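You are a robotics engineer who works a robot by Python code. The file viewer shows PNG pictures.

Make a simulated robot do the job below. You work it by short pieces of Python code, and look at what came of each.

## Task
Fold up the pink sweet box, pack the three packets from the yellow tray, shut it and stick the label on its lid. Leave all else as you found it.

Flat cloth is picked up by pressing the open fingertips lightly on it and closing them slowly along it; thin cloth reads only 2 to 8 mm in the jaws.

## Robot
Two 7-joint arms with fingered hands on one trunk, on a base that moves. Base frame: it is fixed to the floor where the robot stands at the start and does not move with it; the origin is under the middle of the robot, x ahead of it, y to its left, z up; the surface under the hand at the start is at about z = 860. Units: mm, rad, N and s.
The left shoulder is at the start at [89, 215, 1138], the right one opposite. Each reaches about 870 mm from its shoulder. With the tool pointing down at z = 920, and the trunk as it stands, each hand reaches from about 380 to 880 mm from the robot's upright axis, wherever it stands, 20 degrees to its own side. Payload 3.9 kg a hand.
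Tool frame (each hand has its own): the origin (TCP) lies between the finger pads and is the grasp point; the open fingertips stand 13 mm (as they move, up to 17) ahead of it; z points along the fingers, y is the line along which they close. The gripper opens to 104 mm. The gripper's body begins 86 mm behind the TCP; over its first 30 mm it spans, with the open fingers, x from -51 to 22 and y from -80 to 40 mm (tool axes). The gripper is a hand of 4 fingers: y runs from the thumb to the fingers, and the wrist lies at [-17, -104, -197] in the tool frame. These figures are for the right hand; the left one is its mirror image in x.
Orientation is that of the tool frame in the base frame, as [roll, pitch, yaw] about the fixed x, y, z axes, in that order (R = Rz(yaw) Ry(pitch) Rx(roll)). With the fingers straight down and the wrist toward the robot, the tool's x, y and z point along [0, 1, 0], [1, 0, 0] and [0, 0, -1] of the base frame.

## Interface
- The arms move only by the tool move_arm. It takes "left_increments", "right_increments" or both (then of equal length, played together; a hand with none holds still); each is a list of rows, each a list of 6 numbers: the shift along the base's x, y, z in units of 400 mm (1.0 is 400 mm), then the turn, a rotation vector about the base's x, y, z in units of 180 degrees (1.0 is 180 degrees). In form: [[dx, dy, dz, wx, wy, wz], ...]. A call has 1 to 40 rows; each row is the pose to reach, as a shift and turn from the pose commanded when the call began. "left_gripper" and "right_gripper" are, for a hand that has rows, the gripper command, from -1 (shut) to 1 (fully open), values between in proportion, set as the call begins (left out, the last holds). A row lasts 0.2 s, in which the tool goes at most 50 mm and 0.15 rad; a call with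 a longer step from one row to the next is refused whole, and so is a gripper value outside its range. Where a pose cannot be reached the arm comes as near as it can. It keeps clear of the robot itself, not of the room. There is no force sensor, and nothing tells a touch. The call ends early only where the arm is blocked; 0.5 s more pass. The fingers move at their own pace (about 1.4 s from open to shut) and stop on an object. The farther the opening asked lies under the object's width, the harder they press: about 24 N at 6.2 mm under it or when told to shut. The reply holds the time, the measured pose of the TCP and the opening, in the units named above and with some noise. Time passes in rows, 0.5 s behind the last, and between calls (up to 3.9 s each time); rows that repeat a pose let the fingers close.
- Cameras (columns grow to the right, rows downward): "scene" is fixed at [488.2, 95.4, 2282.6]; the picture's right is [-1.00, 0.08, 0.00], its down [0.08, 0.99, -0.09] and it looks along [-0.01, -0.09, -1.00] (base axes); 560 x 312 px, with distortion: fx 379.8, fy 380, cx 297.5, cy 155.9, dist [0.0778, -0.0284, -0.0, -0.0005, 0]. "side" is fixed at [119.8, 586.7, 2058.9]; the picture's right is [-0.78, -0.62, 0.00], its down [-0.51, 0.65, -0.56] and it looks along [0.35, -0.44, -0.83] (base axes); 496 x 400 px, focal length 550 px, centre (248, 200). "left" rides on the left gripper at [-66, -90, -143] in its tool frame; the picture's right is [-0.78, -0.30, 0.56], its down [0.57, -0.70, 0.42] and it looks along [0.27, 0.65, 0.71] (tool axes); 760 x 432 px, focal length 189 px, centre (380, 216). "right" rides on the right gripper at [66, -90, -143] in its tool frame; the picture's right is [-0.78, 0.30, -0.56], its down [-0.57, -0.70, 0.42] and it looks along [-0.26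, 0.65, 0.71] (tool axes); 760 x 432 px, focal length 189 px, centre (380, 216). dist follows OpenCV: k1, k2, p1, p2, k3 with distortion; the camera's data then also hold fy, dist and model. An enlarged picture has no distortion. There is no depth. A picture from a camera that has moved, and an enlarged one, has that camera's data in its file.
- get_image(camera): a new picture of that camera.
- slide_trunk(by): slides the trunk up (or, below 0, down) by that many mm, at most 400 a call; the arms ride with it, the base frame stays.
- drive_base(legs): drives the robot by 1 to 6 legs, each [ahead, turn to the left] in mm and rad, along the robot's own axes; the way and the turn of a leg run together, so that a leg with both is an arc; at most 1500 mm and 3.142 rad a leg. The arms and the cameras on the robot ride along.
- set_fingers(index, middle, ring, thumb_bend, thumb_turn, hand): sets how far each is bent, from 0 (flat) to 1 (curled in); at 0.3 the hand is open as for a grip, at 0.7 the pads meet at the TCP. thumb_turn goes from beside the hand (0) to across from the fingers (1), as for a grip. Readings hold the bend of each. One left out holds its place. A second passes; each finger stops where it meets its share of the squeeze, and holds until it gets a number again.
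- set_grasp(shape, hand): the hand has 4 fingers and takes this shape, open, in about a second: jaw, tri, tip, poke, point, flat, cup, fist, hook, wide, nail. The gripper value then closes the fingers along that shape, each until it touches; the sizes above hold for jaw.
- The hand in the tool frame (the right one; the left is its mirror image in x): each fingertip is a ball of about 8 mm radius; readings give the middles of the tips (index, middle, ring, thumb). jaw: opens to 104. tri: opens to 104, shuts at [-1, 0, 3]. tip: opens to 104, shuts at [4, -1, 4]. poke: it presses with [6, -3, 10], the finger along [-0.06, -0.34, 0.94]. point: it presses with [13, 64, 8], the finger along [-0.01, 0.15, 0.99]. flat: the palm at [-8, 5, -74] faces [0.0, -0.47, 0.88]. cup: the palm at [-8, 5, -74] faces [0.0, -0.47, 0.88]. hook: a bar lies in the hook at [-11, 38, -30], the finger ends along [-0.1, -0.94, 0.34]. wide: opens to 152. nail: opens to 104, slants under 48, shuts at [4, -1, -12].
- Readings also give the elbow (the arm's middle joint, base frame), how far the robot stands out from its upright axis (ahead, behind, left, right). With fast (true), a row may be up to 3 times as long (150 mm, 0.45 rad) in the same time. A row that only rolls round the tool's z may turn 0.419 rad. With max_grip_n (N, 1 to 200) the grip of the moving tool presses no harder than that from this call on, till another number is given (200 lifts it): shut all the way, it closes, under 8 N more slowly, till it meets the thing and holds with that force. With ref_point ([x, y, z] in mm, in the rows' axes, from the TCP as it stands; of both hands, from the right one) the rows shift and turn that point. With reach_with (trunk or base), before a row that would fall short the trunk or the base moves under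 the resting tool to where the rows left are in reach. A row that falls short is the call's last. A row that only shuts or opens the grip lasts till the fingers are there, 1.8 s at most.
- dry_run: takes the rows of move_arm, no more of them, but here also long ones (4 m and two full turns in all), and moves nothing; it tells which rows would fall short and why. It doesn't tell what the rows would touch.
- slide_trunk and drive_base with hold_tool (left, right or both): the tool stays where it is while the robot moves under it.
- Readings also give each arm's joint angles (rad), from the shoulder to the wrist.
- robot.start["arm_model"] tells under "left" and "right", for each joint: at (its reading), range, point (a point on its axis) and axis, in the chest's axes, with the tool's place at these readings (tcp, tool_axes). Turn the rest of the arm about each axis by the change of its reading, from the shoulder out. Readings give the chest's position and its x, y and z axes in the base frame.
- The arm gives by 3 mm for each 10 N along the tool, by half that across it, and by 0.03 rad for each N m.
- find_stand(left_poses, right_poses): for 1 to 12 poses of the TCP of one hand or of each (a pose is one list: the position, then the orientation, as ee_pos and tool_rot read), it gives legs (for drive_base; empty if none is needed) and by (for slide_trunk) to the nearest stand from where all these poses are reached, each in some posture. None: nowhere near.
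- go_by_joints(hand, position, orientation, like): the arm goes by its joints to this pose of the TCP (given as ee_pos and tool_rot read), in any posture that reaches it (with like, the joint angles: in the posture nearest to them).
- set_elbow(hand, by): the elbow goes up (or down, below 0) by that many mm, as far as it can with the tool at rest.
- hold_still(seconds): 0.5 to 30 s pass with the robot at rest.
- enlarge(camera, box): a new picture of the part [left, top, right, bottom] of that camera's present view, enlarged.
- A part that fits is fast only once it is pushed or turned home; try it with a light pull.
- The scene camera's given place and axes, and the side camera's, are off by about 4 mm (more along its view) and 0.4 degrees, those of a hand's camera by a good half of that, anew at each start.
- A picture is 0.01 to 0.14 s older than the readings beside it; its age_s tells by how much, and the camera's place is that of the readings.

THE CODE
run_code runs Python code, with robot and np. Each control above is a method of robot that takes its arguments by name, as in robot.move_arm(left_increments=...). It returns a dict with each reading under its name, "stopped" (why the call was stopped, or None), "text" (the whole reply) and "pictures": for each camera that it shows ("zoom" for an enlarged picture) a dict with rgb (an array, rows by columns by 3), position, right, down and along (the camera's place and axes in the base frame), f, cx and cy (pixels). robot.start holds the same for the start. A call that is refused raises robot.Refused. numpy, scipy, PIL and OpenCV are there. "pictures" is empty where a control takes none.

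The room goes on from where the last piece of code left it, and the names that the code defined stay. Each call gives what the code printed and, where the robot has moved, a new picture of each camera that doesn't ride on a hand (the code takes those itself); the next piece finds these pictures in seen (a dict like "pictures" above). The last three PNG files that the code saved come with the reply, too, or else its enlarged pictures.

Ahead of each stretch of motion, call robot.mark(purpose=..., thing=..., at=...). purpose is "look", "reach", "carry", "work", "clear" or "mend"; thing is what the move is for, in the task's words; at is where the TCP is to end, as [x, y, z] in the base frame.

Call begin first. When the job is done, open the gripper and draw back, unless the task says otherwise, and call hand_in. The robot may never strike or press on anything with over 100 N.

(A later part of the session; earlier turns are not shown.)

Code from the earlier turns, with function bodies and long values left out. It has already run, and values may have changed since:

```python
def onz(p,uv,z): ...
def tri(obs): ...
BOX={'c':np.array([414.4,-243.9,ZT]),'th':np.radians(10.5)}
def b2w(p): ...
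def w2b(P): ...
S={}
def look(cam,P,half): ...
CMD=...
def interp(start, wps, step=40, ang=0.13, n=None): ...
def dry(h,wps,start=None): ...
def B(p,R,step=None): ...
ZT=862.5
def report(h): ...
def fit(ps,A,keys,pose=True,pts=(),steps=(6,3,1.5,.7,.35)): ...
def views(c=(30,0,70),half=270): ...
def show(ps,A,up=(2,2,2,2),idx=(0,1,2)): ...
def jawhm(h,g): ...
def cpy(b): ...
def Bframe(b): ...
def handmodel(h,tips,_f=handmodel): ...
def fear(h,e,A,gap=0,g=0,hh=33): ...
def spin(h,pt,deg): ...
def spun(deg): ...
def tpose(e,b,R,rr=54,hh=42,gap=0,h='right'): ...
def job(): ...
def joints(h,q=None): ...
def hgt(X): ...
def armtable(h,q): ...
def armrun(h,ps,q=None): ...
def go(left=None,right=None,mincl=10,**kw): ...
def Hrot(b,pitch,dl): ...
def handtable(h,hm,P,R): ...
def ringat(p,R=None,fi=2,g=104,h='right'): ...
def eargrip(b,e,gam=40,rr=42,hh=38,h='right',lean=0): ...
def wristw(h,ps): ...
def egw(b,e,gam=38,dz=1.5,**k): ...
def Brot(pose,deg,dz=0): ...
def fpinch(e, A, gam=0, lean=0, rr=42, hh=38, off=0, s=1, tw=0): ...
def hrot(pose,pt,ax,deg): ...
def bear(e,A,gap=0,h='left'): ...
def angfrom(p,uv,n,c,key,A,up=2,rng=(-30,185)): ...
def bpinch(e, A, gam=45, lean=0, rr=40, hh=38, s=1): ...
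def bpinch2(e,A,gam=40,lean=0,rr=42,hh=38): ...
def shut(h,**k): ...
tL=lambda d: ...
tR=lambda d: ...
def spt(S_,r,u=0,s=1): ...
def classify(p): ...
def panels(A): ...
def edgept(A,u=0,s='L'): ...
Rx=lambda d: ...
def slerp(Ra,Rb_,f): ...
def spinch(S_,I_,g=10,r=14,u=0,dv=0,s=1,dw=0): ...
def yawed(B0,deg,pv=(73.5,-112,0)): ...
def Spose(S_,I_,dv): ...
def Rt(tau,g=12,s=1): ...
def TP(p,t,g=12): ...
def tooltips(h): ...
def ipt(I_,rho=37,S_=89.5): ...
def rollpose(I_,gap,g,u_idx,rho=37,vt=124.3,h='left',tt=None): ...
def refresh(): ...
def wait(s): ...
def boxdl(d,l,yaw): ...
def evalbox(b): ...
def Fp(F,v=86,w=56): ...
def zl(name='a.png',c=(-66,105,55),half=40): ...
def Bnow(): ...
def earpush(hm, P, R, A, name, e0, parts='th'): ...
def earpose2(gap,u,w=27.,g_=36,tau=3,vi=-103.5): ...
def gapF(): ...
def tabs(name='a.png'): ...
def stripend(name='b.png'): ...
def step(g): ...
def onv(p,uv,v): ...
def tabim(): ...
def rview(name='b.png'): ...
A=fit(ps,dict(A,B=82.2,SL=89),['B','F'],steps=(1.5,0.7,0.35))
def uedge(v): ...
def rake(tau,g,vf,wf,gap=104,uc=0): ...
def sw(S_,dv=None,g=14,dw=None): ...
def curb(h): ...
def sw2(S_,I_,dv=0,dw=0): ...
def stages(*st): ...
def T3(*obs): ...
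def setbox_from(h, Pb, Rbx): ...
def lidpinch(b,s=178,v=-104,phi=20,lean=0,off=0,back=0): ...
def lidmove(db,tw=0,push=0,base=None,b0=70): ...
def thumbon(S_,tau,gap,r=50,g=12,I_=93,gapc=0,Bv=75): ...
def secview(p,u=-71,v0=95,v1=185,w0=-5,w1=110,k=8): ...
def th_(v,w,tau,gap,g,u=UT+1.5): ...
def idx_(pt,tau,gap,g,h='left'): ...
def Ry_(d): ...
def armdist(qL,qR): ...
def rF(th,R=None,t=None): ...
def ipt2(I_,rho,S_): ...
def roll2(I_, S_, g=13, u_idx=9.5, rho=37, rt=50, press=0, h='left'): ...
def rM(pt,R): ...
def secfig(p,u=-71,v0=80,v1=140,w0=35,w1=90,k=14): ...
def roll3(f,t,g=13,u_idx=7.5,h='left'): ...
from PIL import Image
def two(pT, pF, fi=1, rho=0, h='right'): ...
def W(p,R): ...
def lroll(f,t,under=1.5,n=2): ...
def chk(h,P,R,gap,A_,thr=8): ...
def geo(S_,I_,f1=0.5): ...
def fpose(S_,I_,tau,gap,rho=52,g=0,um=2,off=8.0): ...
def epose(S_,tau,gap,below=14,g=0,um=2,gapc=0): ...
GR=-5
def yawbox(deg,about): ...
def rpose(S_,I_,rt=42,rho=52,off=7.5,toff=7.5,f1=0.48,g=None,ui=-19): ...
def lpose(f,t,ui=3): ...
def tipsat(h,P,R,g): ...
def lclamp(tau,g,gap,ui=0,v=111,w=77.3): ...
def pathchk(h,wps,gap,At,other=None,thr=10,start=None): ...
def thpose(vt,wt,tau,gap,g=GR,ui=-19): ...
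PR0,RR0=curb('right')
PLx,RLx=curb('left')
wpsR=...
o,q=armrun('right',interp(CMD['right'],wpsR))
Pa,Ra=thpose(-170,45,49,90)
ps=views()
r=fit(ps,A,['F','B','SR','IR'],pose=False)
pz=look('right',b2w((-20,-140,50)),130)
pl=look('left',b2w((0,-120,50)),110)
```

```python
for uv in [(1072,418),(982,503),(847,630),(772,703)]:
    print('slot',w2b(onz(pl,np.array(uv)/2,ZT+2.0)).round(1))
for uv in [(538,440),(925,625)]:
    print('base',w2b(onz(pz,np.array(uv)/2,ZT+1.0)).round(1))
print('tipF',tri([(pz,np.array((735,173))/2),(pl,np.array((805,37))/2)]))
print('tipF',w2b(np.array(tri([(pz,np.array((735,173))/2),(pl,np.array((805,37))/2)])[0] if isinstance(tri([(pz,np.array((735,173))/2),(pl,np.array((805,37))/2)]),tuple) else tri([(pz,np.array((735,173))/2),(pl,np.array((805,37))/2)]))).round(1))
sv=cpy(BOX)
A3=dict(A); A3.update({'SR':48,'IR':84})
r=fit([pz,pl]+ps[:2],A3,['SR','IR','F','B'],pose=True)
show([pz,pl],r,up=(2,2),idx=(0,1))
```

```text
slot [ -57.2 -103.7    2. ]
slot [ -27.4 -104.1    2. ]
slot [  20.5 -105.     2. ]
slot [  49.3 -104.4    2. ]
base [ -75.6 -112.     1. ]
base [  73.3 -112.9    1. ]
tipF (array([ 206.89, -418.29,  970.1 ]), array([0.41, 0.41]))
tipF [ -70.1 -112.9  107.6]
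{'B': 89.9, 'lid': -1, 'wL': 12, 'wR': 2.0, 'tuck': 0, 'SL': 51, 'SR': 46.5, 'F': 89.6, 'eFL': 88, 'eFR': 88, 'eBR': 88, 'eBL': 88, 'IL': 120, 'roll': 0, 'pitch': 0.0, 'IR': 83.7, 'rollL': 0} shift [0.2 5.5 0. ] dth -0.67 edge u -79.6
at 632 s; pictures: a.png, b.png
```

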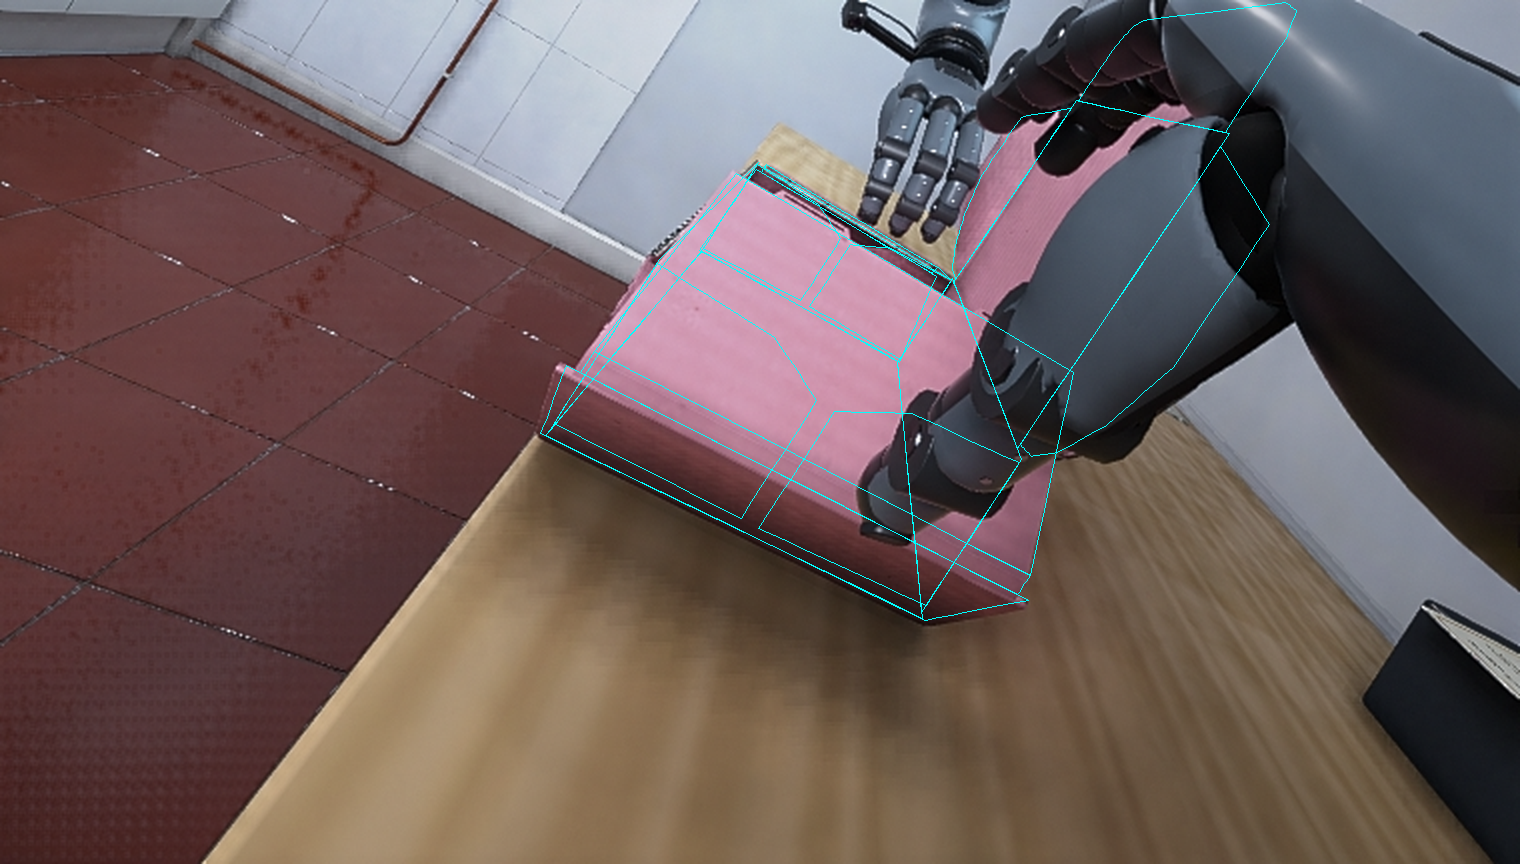

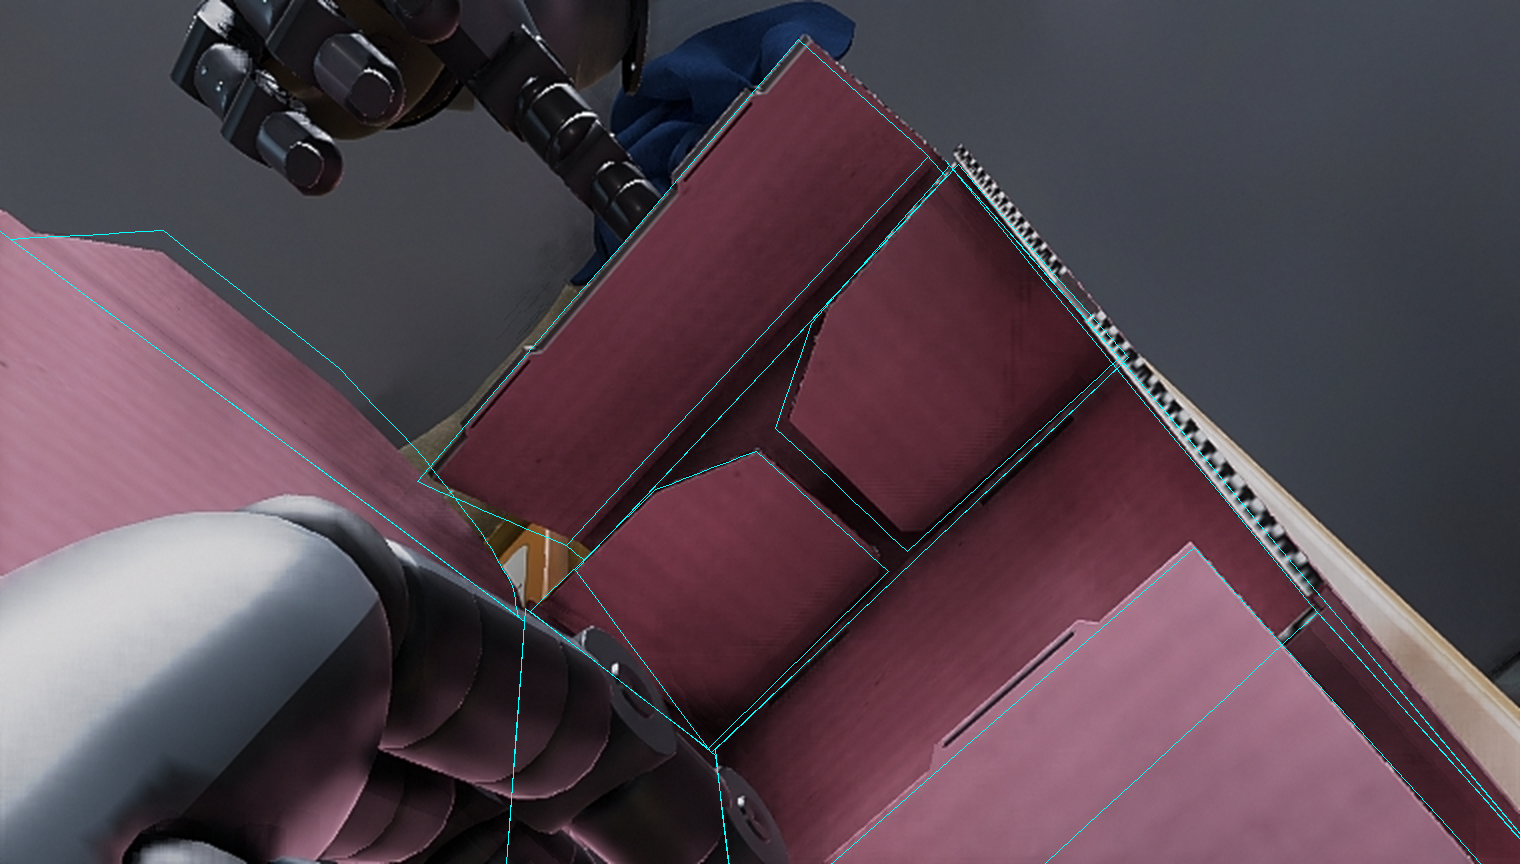

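```python
BOX.update(cpy(sv)); BOX['c']=b2w((-1.5,3.5,0)); BOX['th']+=np.radians(-0.4)
A.update({'SR':47,'IR':84,'F':90,'B':90})
Pa,Ra=thpose(-167,38,49,90)
print(chk('right',Pa,Ra,90,A,12))
P1,R1=thpose(-127.5,37,43,90)
At=dict(A); At['SR']=82
print(chk('right',P1,R1,90,At,12),tipsat('right',P1,R1,90))
robot.mark(purpose='work',thing='pink sweet box, right side wall',at=b2w(P1).round().tolist())
go(right=[B(Pa-Ra[:,2]*22+[0,-3,-2],Ra,20),B(Pa,Ra,12),B(P1,R1,7)])
pz=look('right',b2w((-20,-120,50)),130)
pl=look('left',b2w((0,-110,50)),110)
ps=views()
A.update({'SR':82})
r=fit([pz,pl]+ps[:2],A,['SR','IR','F','B'],pose=False)
show([pz,pl],r,up=(2,2),idx=(0,1))
```

```text
{'th2-SR': 10.7, 'th3-SR': 3.7, 'th2-stR': 10.6, 'th3-stR': 4.3, 'th2-IR': 11.1, 'th3-IR': 9.3}
{'th3-eFR': 4.1, 'th3-eBR': 8.0, 'th2-SR': 8.8, 'th3-SR': -1.7, 'index3-IR': 10.4, 'middle3-IR': 9.8, 'ring3-IR': 10.4} [[-19.0, -49.5, 108.2], [3.0, -47.6, 106.5], [26.8, -48.5, 107.7], [-7.5, -127.5, 37.0]]
right arm over table 40 margin 0.95
t 634.6 rows 12
right tcp [ -9.5 -90.6  73.1] err [-2.2 -0.9 -1.2] [-0.3  0.1 -0.2] gap 89.4 tips [[-21.9, -50.3, 105.8], [1.5, -47.2, 104.9], [23.9, -50.6, 106.0], [-9.9, -129.3, 33.5]] q [ 0.5   1.07 -1.1   1.53 -0.18  0.82  1.06]
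{'B': 89.6, 'lid': -1, 'wL': 12, 'wR': 2.0, 'tuck': 0, 'SL': 51, 'SR': 81.6, 'F': 91.1, 'eFL': 88, 'eFR': 88, 'eBR': 88, 'eBL': 88, 'IL': 120, 'roll': 0, 'pitch': 0.0, 'IR': 115.8, 'rollL': 0} shift [0. 0. 0.] dth 0.0 edge u -77.8
at 635 s; pictures: scene, side, a.png, b.png
```

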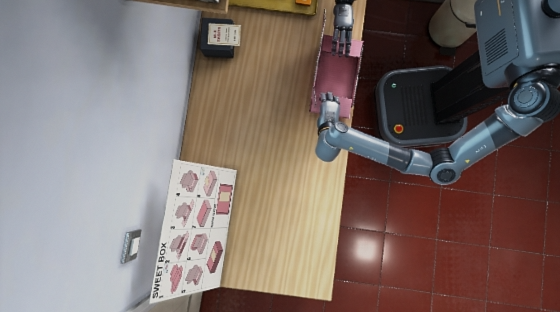

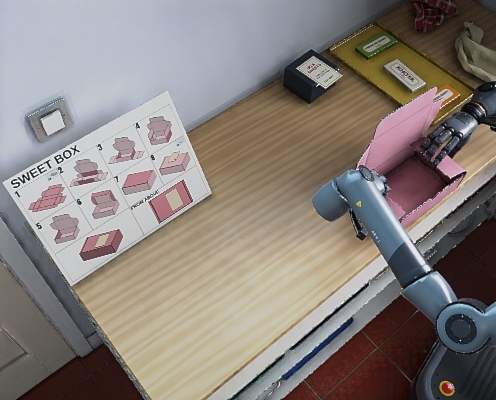

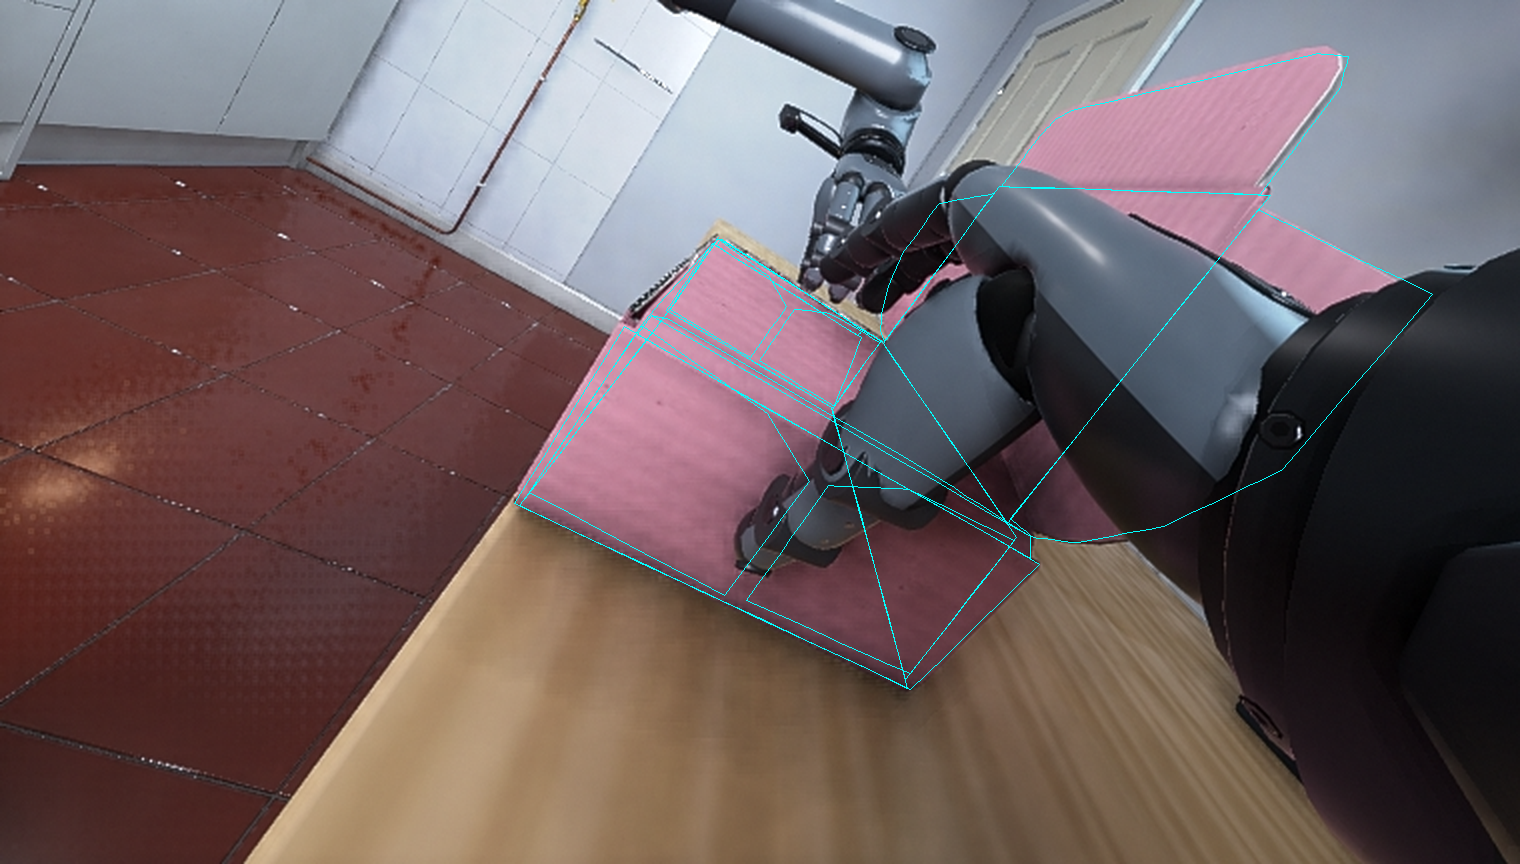

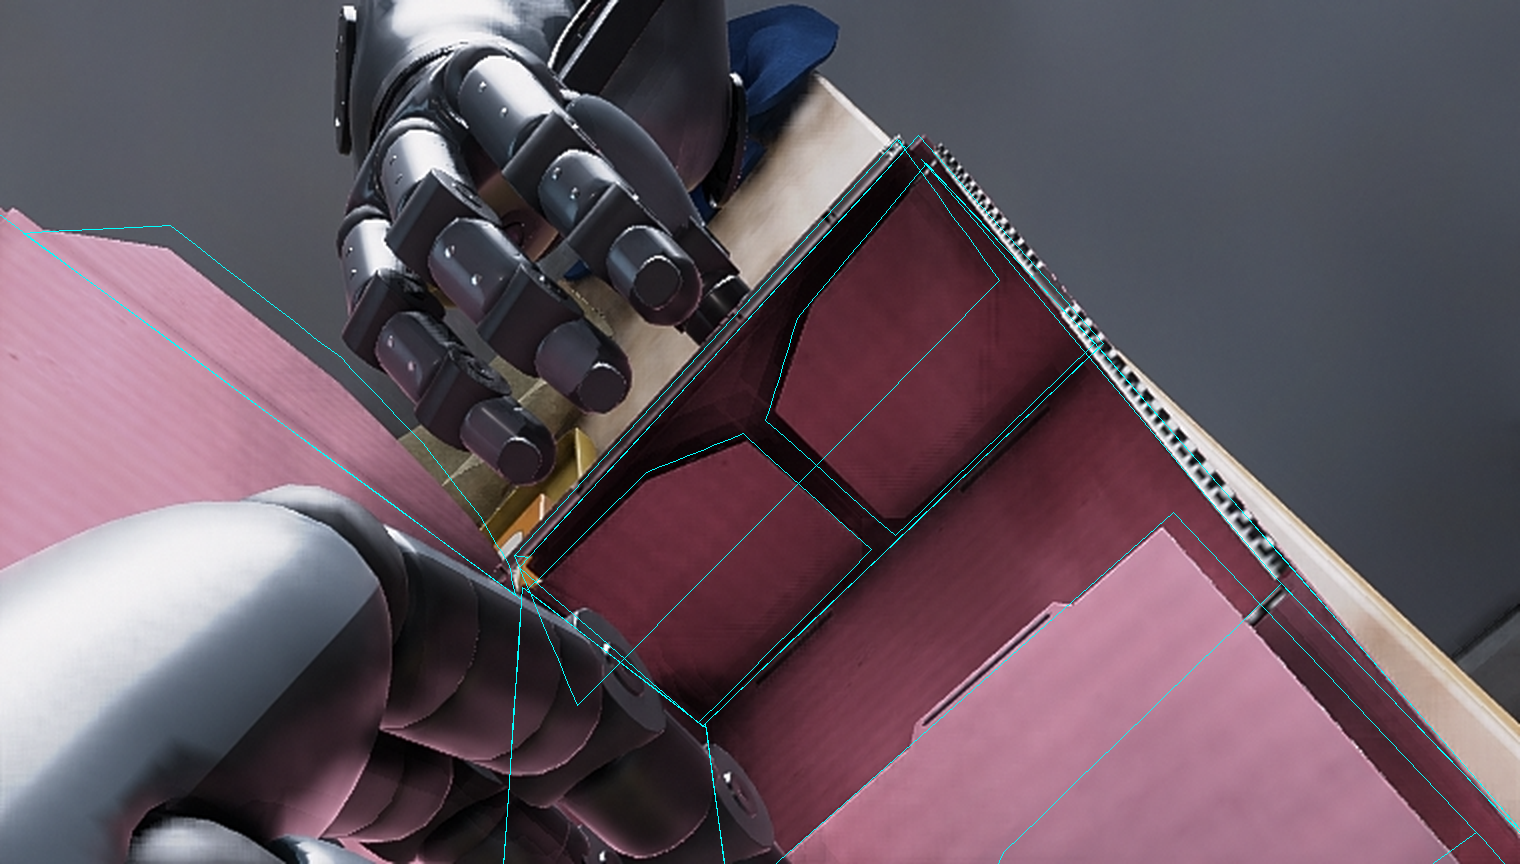

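```python
A.update({'SR':82,'IR':82,'F':90,'B':90})
seq=[(85,90,35,46),(87,104,34,46),(88,118,32,46),(89,131,29,47),(89.5,143,26,49),(90,153,23,52),(90,162,21,54),(90,169,19.5,55.5),(90,175,19,56.5),(90,180,19,57)]
RS=[]
for (S_,I_,rt,rho) in seq:
    x=rpose(S_,I_,rt=rt,rho=rho,off=8.3,toff=8.7)
    P,R,gp=x[:3]; RS.append((P,R,gp))
    At=dict(A); At.update({'SR':S_,'IR':I_})
    o,q=armrun('right',[(b2w(P),B(P,R)[1])]) if False else (None,None)
    print(S_,I_,P.round(1),'gap',round(gp,1),'tau',np.round(x[3:],1),tipsat('right',P,R,gp)[1::2],{k:v for k,v in chk('right',P,R,gp,At,5).items() if not (k[-4:] in('3-IR','3-SR'))})
o,q=armrun('right',interp(CMD['right'],[B(P,R) for P,R,g in RS])); print([x[0] for x in o],min(x[1] for x in o))
```

```text
85 90 [  -8.6 -101.2   63.4] gap 58.5 tau [43.9] [[1.6, -70.8, 84.9], [-8.8, -126.7, 35.4]] {'th3-eFR': 3.3}
87 104 [ -8.9 -97.9  56.7] gap 53.5 tau [34.2] [[1.3, -66.4, 71.4], [-9.1, -125.6, 34.7]] {'th3-eFR': 2.3}
88 118 [ -9.2 -97.1  49.6] gap 47.5 tau [26.4] [[1.1, -66.6, 58.6], [-9.4, -125.0, 32.9]] {'th3-eFR': 1.6}
89 131 [ -9.5 -97.4  42.4] gap 41.5 tau [19.5] [[0.8, -68.8, 46.8], [-9.7, -124.2, 30.1]] {'th3-eFR': 0.9}
89.5 143 [ -9.8 -98.8  35.8] gap 35.0 tau [12.9] [[0.5, -73.0, 36.2], [-10.1, -123.7, 27.3]] {'th3-eFR': 0.4}
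90 153 [ -10.1 -100.7   29.7] gap 29.5 tau [6.4] [[0.3, -77.8, 26.9], [-10.4, -123.8, 24.3]] {'th3-eFR': 0.5}
90 162 [ -10.5 -103.6   25.3] gap 23.0 tau [0.5] [[-0.0, -84.2, 20.2], [-10.7, -123.8, 22.3]] {'th3-eFR': 0.6, 'th1-SR': 4.8, 'th1-stR': 4.8}
90 169 [ -10.8 -106.    22.2] gap 17.0 tau [-4.6] [[-0.3, -90.1, 15.8], [-11.0, -123.5, 20.8]] {'th2-eFR': 4.2, 'th3-eFR': 0.2, 'th1-SR': 0.3, 'th2-SR': 3.4, 'th1-stR': 0.3}
90 175 [ -11.  -108.4   20.4] gap 12.0 tau [-10.6] [[-0.5, -95.7, 12.8], [-11.3, -123.6, 20.3]] {'middle3-base': 3.4, 'th1-eFR': 1.4, 'th2-eFR': 1.1, 'th3-eFR': 0.4, 'th1-SR': -5.3, 'th2-SR': 0.3, 'th1-stR': -5.3, 'th2-stR': 1.2, 'th1-IR': 1.6}
90 180 [ -11.3 -110.7   19.5] gap 8.0 tau [-16.7] [[-0.7, -100.7, 11.2], [-11.5, -123.9, 20.4]] {'index3-base': 3.3, 'middle3-base': 1.8, 'ring3-base': 3.9, 'th1-eFR': -2.9, 'th2-eFR': -4.6, 'th3-eFR': -1.3, 'th2-eBR': 4.3, 'th1-SR': -13.1, 'th2-SR': -6.6, 'th1-stR': -13.1, 'th2-stR': -6.6, 'th1-IR': -6.2, 'th2-IR': 0.3, 'middle3-table': 3.6}
[42, 55, 68, 77, 86, 101, 116, 130, 143, 154, 166, 175] 0.66
at 635 s; pictures: none, as the robot has not moved
```

```python
robot.mark(purpose='work',thing='pink sweet box, right inner wall',at=b2w(RS[-1][0]).round().tolist())
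dP=np.array([1.5,0.5,1.0])
def rstep(P,R,gp,n=2,**kw):
    Pc,Rc=curb('right')
    go(right=[B(Pc+(P-Pc)*(i+1)/n,slerp(Rc,R,(i+1)/n),50) for i in range(n)],rg=gp,**kw)
rstep(RS[0][0]+dP,RS[0][1],RS[0][2]+2,3)
for k in (1,2,3,4):
    rstep(RS[k][0]+dP,RS[k][1],RS[k][2]+1,2)
pz=look('right',b2w((-40,-115,50)),90)
pl=look('left',b2w((0,-110,40)),100)
ps=views()
A.update({'SR':89,'IR':143})
r=fit([pz,pl]+ps[:2],A,['SR','IR','F','B'],pose=False)
show([pz,pl],r,up=(2,2),idx=(0,1))
```

```text
right arm over table 43 margin 1.01
t 636.5 rows 3
right tcp [  -9.2 -101.4   63.6] err [-2.1 -0.7 -0.8] [-0.3  0.  -0.1] gap 68.7 tips [[-20.0, -69.9, 86.6], [1.8, -68.3, 88.4], [24.1, -71.4, 89.2], [-10.4, -130.1, 31.6]] q [ 0.47  1.06 -1.09  1.5  -0.16  0.86  1.02]
right arm over table 56 margin 0.97
t 637.6 rows 2
right tcp [ -8.6 -98.   57.4] err [-1.2 -0.6 -0.3] [-0.4 -0.1 -0.2] gap 53.9 tips [[-19.1, -69.5, 72.0], [2.2, -67.4, 72.9], [23.6, -65.1, 75.9], [-9.3, -127.2, 33.4]] q [ 0.57  1.12 -1.18  1.55 -0.27  0.74  1.17]
right arm over table 78 margin 0.95
t 638.6 rows 2
right tcp [ -9.3 -98.   50.6] err [-1.6 -1.4 -0.1] [ 0.1  0.1 -0.2] gap 44.4 tips [[-18.8, -72.4, 59.4], [1.6, -71.2, 58.6], [22.9, -64.1, 64.2], [-10.2, -125.3, 35.4]] q [ 0.68  1.15 -1.27  1.58 -0.37  0.66  1.31]
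right arm over table 95 margin 0.94
t 639.6 rows 2
right tcp [ -9.3 -97.9  44.3] err [-1.3 -1.   0.8] [-0.1  0.3 -0. ] gap 38.3 tips [[-18.4, -73.8, 50.2], [1.2, -70.9, 48.0], [23.4, -63.7, 53.0], [-9.8, -125.1, 31.6]] q [ 0.8   1.16 -1.38  1.59 -0.47  0.61  1.46]
right arm over table 110 margin 0.93
t 640.5 rows 2
right tcp [ -9.5 -99.6  37.4] err [-1.2 -1.3  0.6] [-0.5 -0.  -0.1] gap 34.3 tips [[-18.1, -79.0, 40.0], [1.3, -77.3, 38.8], [22.6, -67.3, 39.8], [-10.4, -123.0, 30.7]] q [ 0.93  1.16 -1.5   1.59 -0.58  0.58  1.61]
{'B': 89.3, 'lid': -1, 'wL': 12, 'wR': 2.0, 'tuck': 0, 'SL': 51, 'SR': 90.5, 'F': 90.7, 'eFL': 88, 'eFR': 88, 'eBR': 88, 'eBL': 88, 'IL': 120, 'roll': 0, 'pitch': 0.0, 'IR': 152.0, 'rollL': 0} shift [0. 0. 0.] dth 0.0 edge u -77.8
at 641 s; pictures: scene, side, a.png, b.png
```

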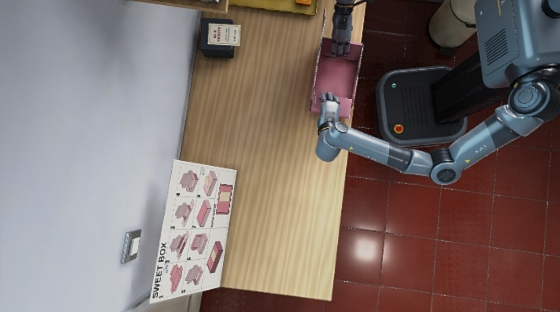

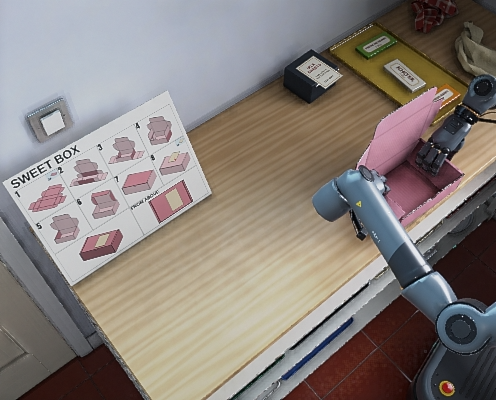

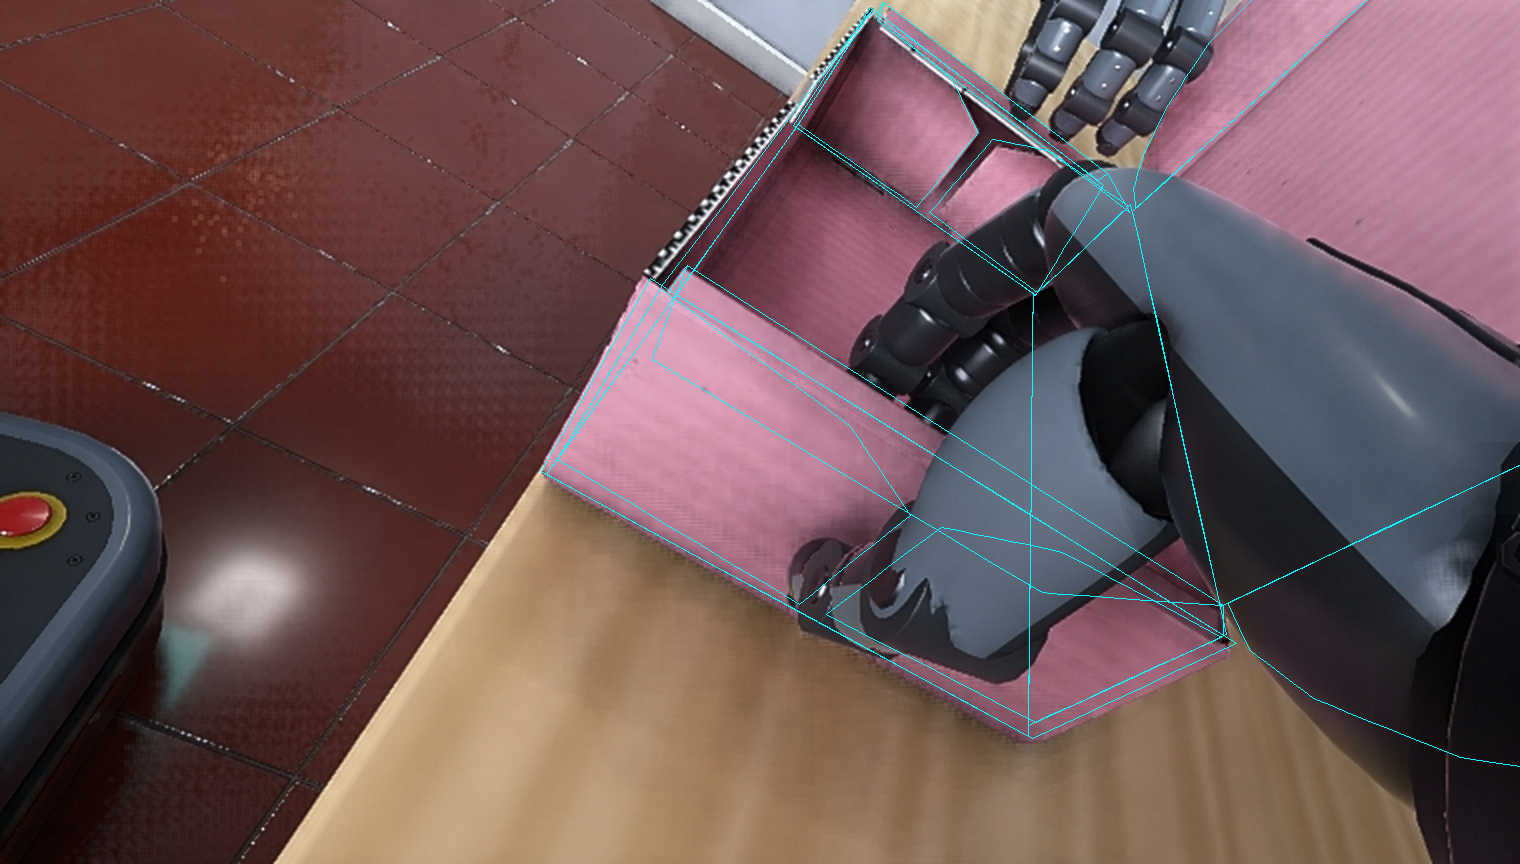

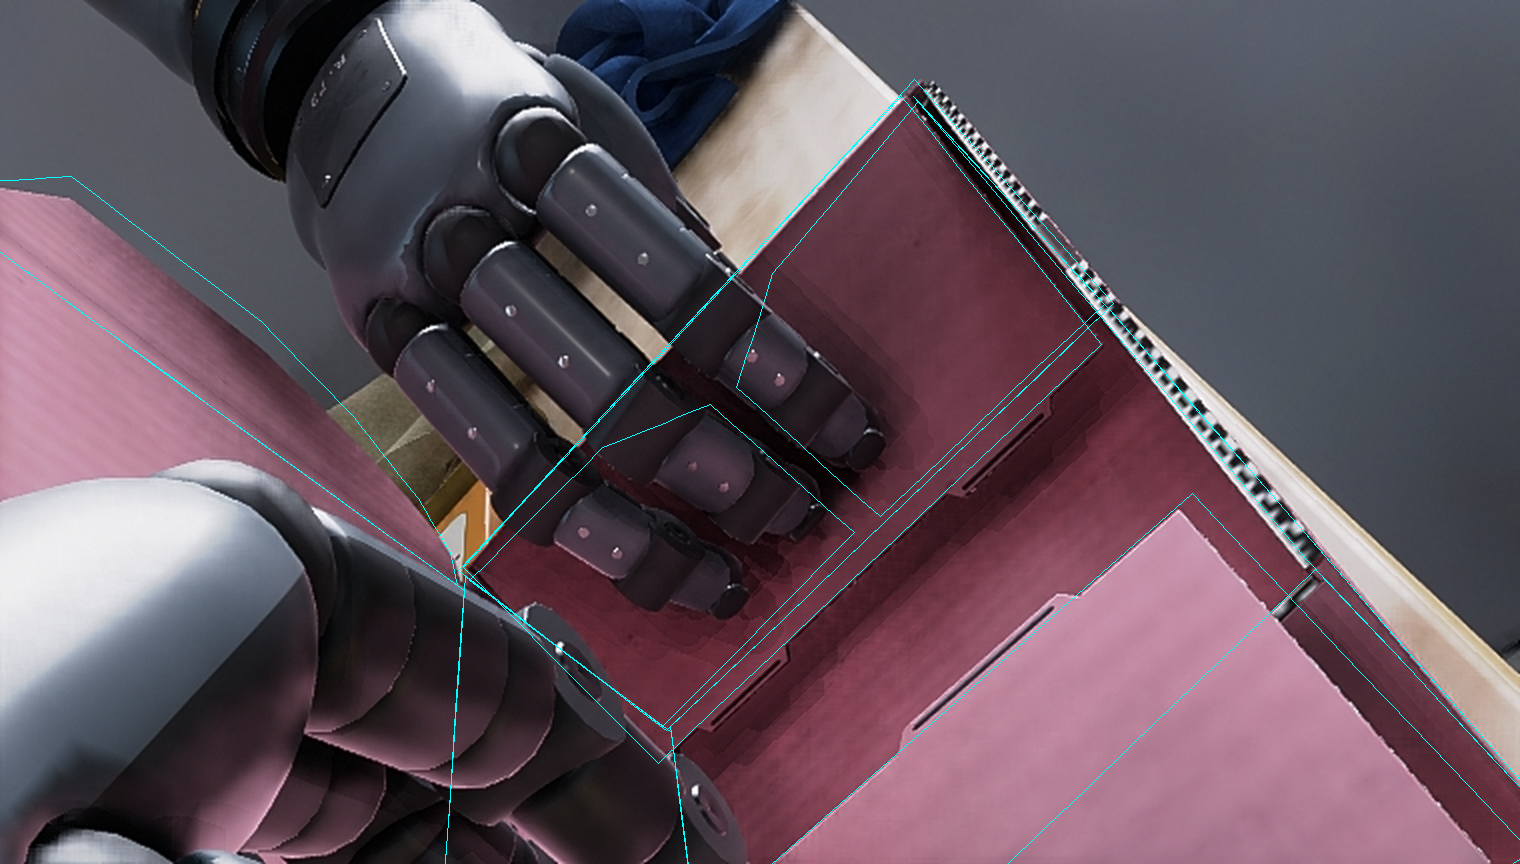

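```python
A.update({'SR':90,'IR':150})
seq=[(90,156,22,49),(90,163,19,52),(90,169,16,54),(90,175,15.5,54.5),(90,180,15,55)]
RS=[]
for (S_,I_,rt,rho) in seq:
    x=rpose(S_,I_,rt=rt,rho=rho,off=8.3,toff=8.7)
    P,R,gp=x[:3]; RS.append((P,R,gp))
    At=dict(A); At.update({'SR':S_,'IR':I_})
    print(S_,I_,P.round(1),'gap',round(gp,1),'tau',np.round(x[3:],1),tipsat('right',P,R,gp)[1::2],{k:v for k,v in chk('right',P,R,gp,At,5).items() if not (k[-4:] in('3-IR','3-SR'))})
dP=np.array([1.3,1.0,0])
for k in (0,1,2):
    rstep(RS[k][0]+dP,RS[k][1],RS[k][2]+1.5,2)
pz=look('right',b2w((-50,-115,55)),50)
pl=look('left',b2w((-5,-105,25)),85)
r=fit([pz,pl],dict(A,IR=169),['SR','IR','F'],pose=False)
Image.fromarray(pz['rgb']).resize((1520,864)).save('a.png');Image.fromarray(pl['rgb']).resize((1520,864)).save('b.png')
report('right')
```

```text
90 156 [ -10.3 -102.5   29.7] gap 26.0 tau [9.5] [[0.1, -81.1, 27.9], [-10.6, -123.5, 23.3]] {'th3-eFR': 0.2}
90 163 [ -10.5 -104.5   25. ] gap 21.5 tau [5.6] [[-0.1, -85.5, 21.7], [-10.8, -123.7, 20.3]] {'th3-eFR': 0.4}
90 169 [ -10.8 -106.8   21.3] gap 17.0 tau [3.8] [[-0.3, -90.1, 17.2], [-11.0, -123.9, 17.3]] {'th3-eFR': 0.6}
90 175 [ -11.1 -109.3   19.8] gap 11.5 tau [0.4] [[-0.6, -95.6, 14.8], [-11.3, -123.9, 16.8]] {'th3-eFR': 0.6, 'th1-SR': 4.3, 'th2-SR': 4.7, 'th1-stR': 4.7}
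90 180 [ -11.3 -111.3   18.7] gap 6.5 tau [-2.7] [[-0.8, -100.3, 13.1], [-11.6, -123.6, 16.3]] {'middle3-base': 3.7, 'th1-eFR': 2.7, 'th2-eFR': 1.9, 'th3-eFR': 0.3, 'th1-SR': -0.7, 'th2-SR': 1.1, 'th1-stR': -0.4}
right arm over table 118 margin 0.94
t 641.5 rows 2
right tcp [  -9.4 -105.    31.8] err [-0.3 -3.6  2.2] [-0.3 -0.2 -0.5] gap 25.4 tips [[-16.6, -89.1, 31.6], [0.9, -88.5, 31.8], [23.1, -77.7, 33.4], [-9.9, -122.5, 28.6]] q [ 0.98  1.16 -1.56  1.59 -0.63  0.56  1.69]
right arm over table 124 margin 0.95
t 642.6 rows 2
right tcp [  -9.6 -104.2   26.9] err [-0.4 -0.8  1.9] [-0.2 -0.  -0.7] gap 22.2 tips [[-16.8, -88.4, 25.6], [1.3, -88.1, 24.9], [22.3, -80.7, 27.0], [-9.5, -122.0, 23.6]] q [ 1.05  1.14 -1.63  1.58 -0.69  0.56  1.78]
right arm over table 128 margin 0.94
t 643.5 rows 2
right tcp [  -9.8 -104.9   26.2] err [-0.3  0.9  4.9] [ 0.2 -0.3 -0.3] gap 20.2 tips [[-18.0, -90.4, 24.4], [0.2, -90.1, 23.4], [21.7, -84.6, 25.4], [-9.5, -122.7, 23.3]] q [ 1.08  1.14 -1.65  1.57 -0.72  0.56  1.81]
{'B': 90, 'lid': -1, 'wL': 12, 'wR': 2.0, 'tuck': 0, 'SL': 51, 'SR': 95.7, 'F': 63.4, 'eFL': 88, 'eFR': 88, 'eBR': 88, 'eBL': 88, 'IL': 120, 'roll': 0, 'pitch': 0.0, 'IR': 169.0, 'rollL': 0} shift [0. 0. 0.] dth 0.0 edge u -77.8
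right tcp [  -9.8 -104.9   26.2] err [-0.3  0.9  4.9] [ 0.2 -0.3 -0.3] gap 20.2 tips [[-18.0, -90.4, 24.4], [0.2, -90.1, 23.4], [21.7, -84.6, 25.4], [-9.5, -122.7, 23.3]] q [ 1.08  1.14 -1.65  1.57 -0.72  0.56  1.81]
at 643 s; pictures: scene, side, a.png, b.png
```

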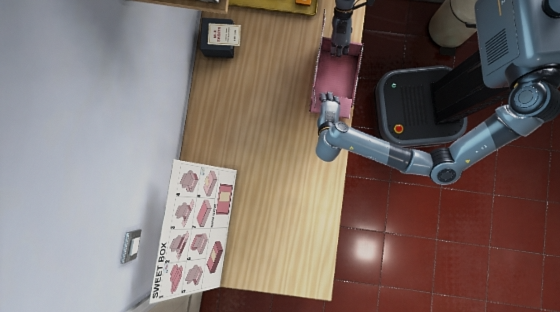

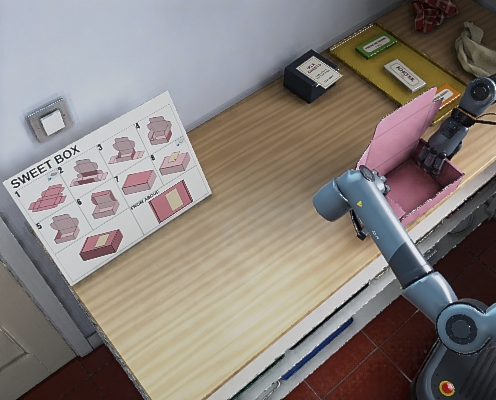

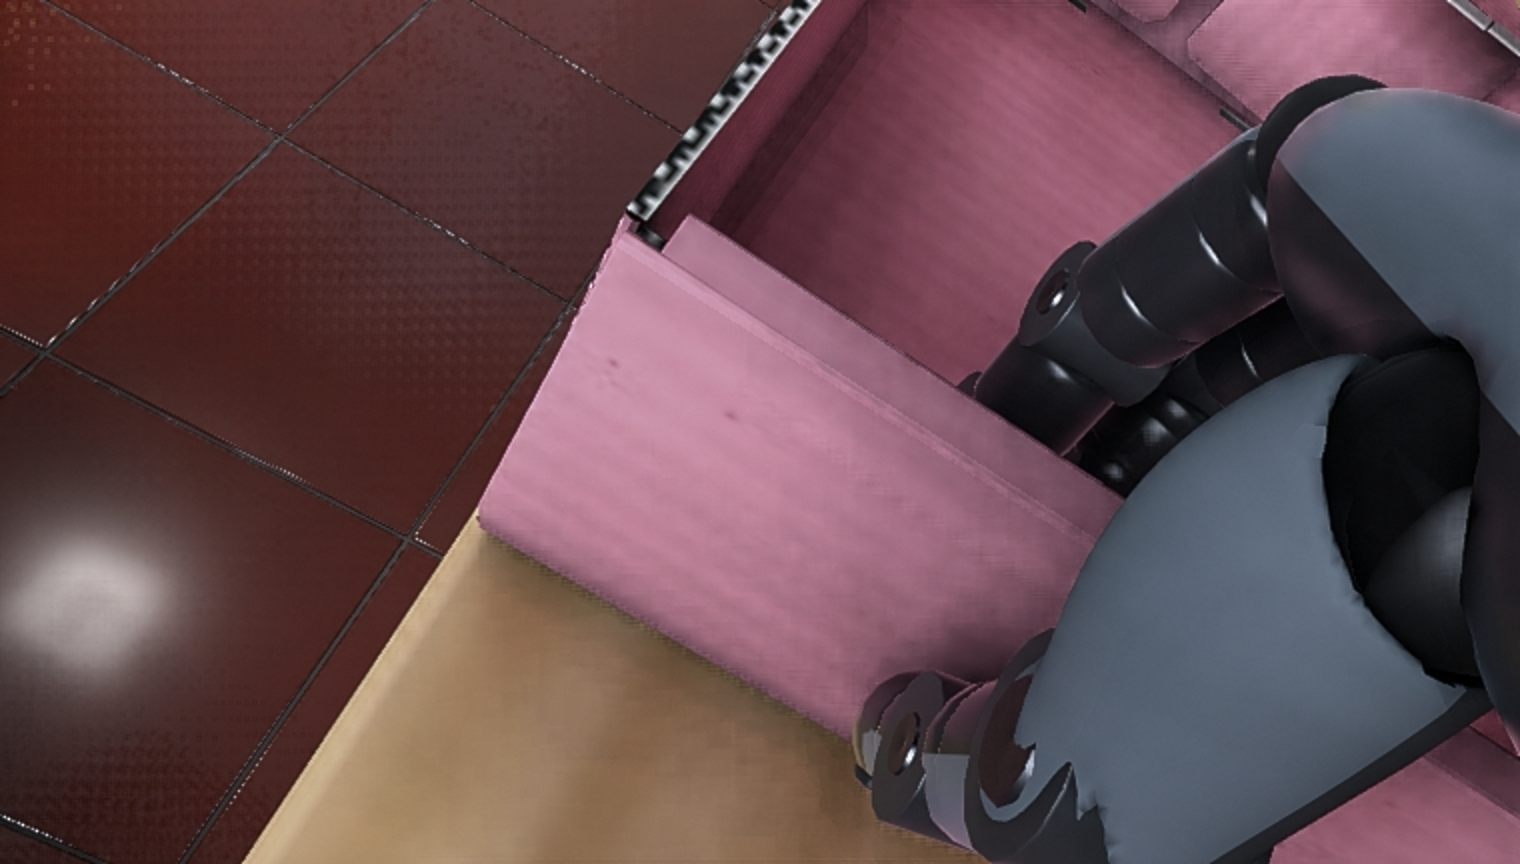

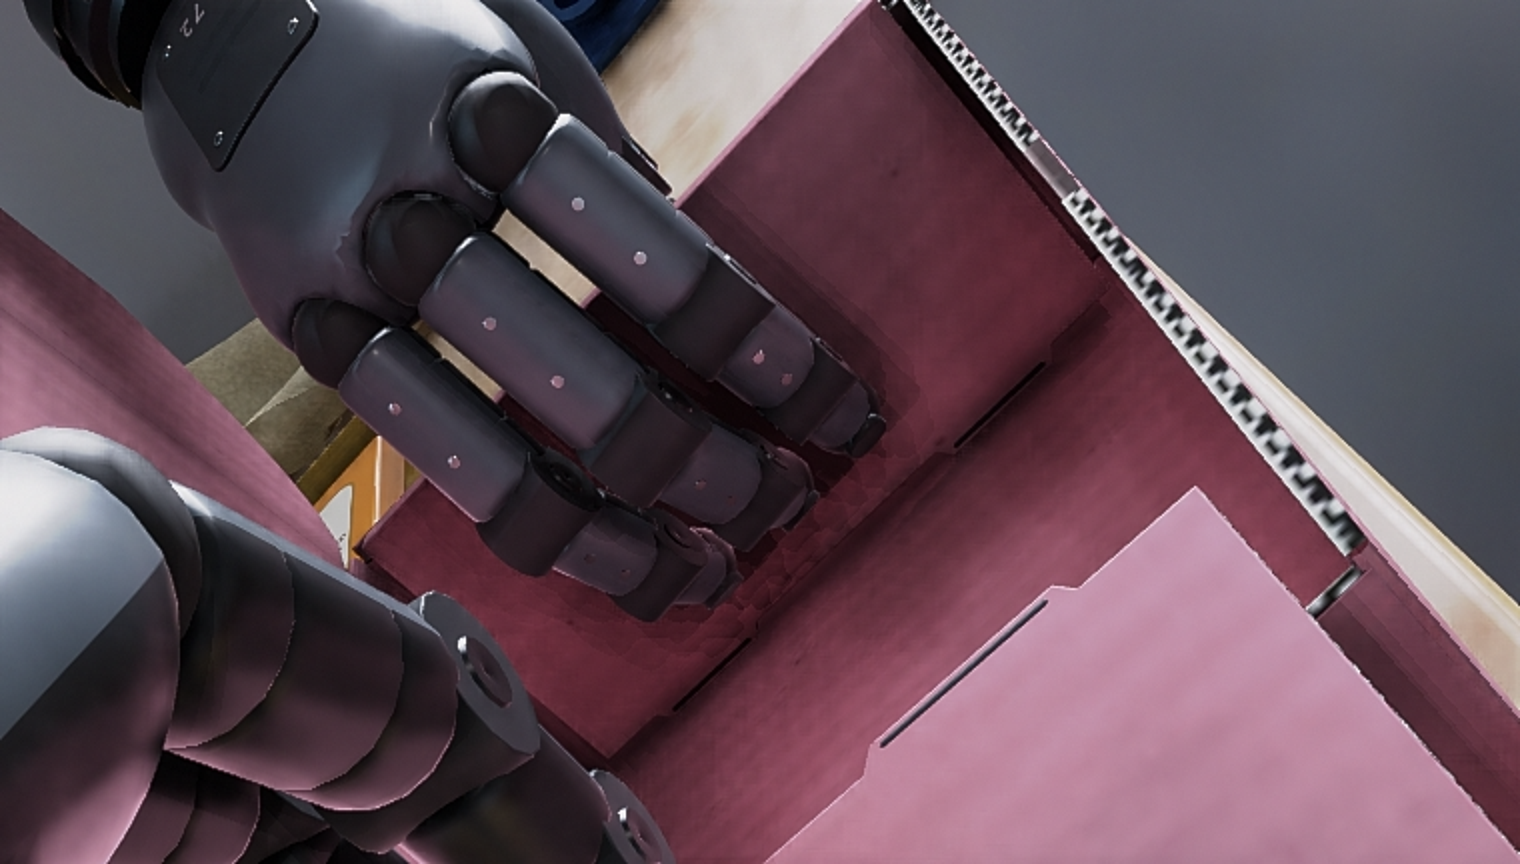

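```python
Pc,Rc=curb('right'); print(Pc)
Rf=Rt(2.0,GR,-1)
rstep(np.array([-9.7,-108.3,23.0]),Rf,12.5,2,hold=1)
pl=look('left',b2w((-5,-105,25)),85)
Image.fromarray(pl['rgb']).resize((1520,864)).save('b.png')
report('right'); print(S['right_bend'])
```

```text
[  -9.48 -105.8    21.29]
right arm over table 132 margin 0.92
t 644.7 rows 3
right tcp [ -10.2 -109.4   23.8] err [-0.5 -1.1  0.8] [-0.4 -0.3 -0.2] gap 13.3 tips [[-18.8, -100.9, 22.9], [0.4, -100.2, 21.6], [21.2, -96.6, 22.7], [-9.9, -121.1, 22.3]] q [ 1.12  1.13 -1.69  1.57 -0.76  0.56  1.87]
right tcp [ -10.2 -109.4   23.8] err [-0.5 -1.1  0.8] [-0.4 -0.3 -0.2] gap 13.3 tips [[-18.8, -100.9, 22.9], [0.4, -100.2, 21.6], [21.2, -96.6, 22.7], [-9.9, -121.1, 22.3]] q [ 1.12  1.13 -1.69  1.57 -0.76  0.56  1.87]
[0.71, 0.7, 0.67, 0.64, 1.0]
at 645 s; pictures: scene, side, b.png
```

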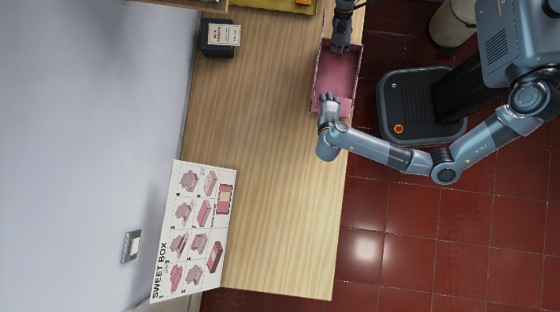

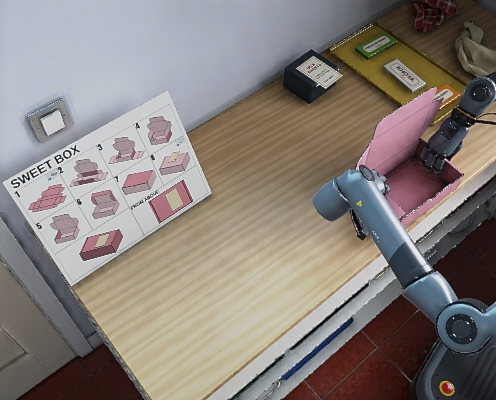

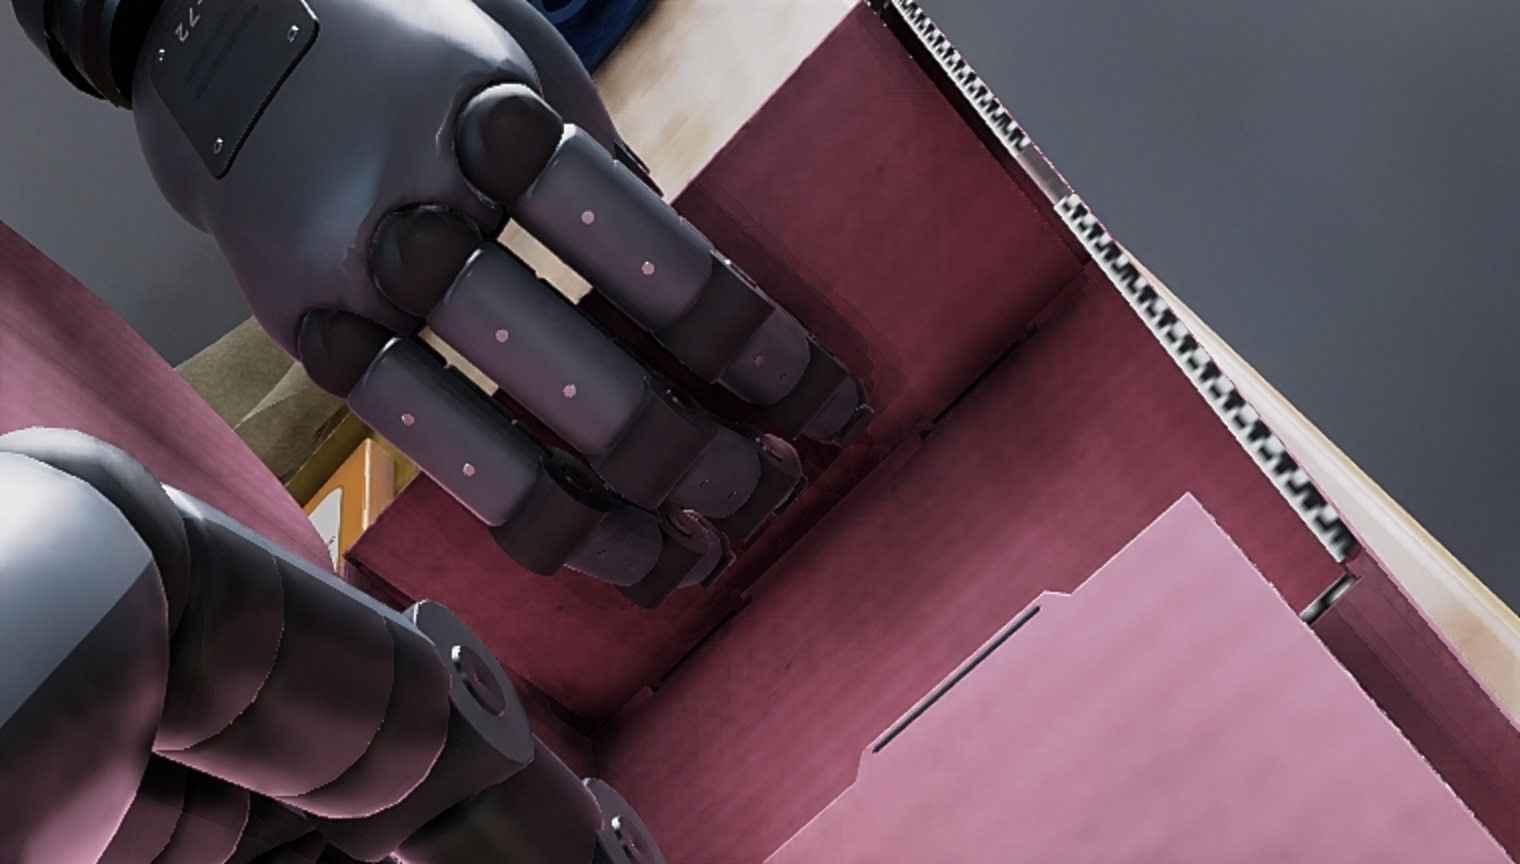

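```python
def tabview(name='a.png',u=-40,v=-107,half=32,cam='left',gain=2.2):
    p=look(cam,b2w((u,v,4)),half)
    x=np.clip((p['rgb']/255.)**0.75*gain*0.62,0,1)
    Image.fromarray((x*255).astype('uint8')).resize((1520,864),Image.BICUBIC).save(name)
    return p
pt1=tabview('a.png')
pz=look('right',b2w((-62,-112,68)),22)
Image.fromarray(pz['rgb']).resize((1520,864)).save('b.png')
```

```text
at 645 s; pictures: a.png, b.png
```

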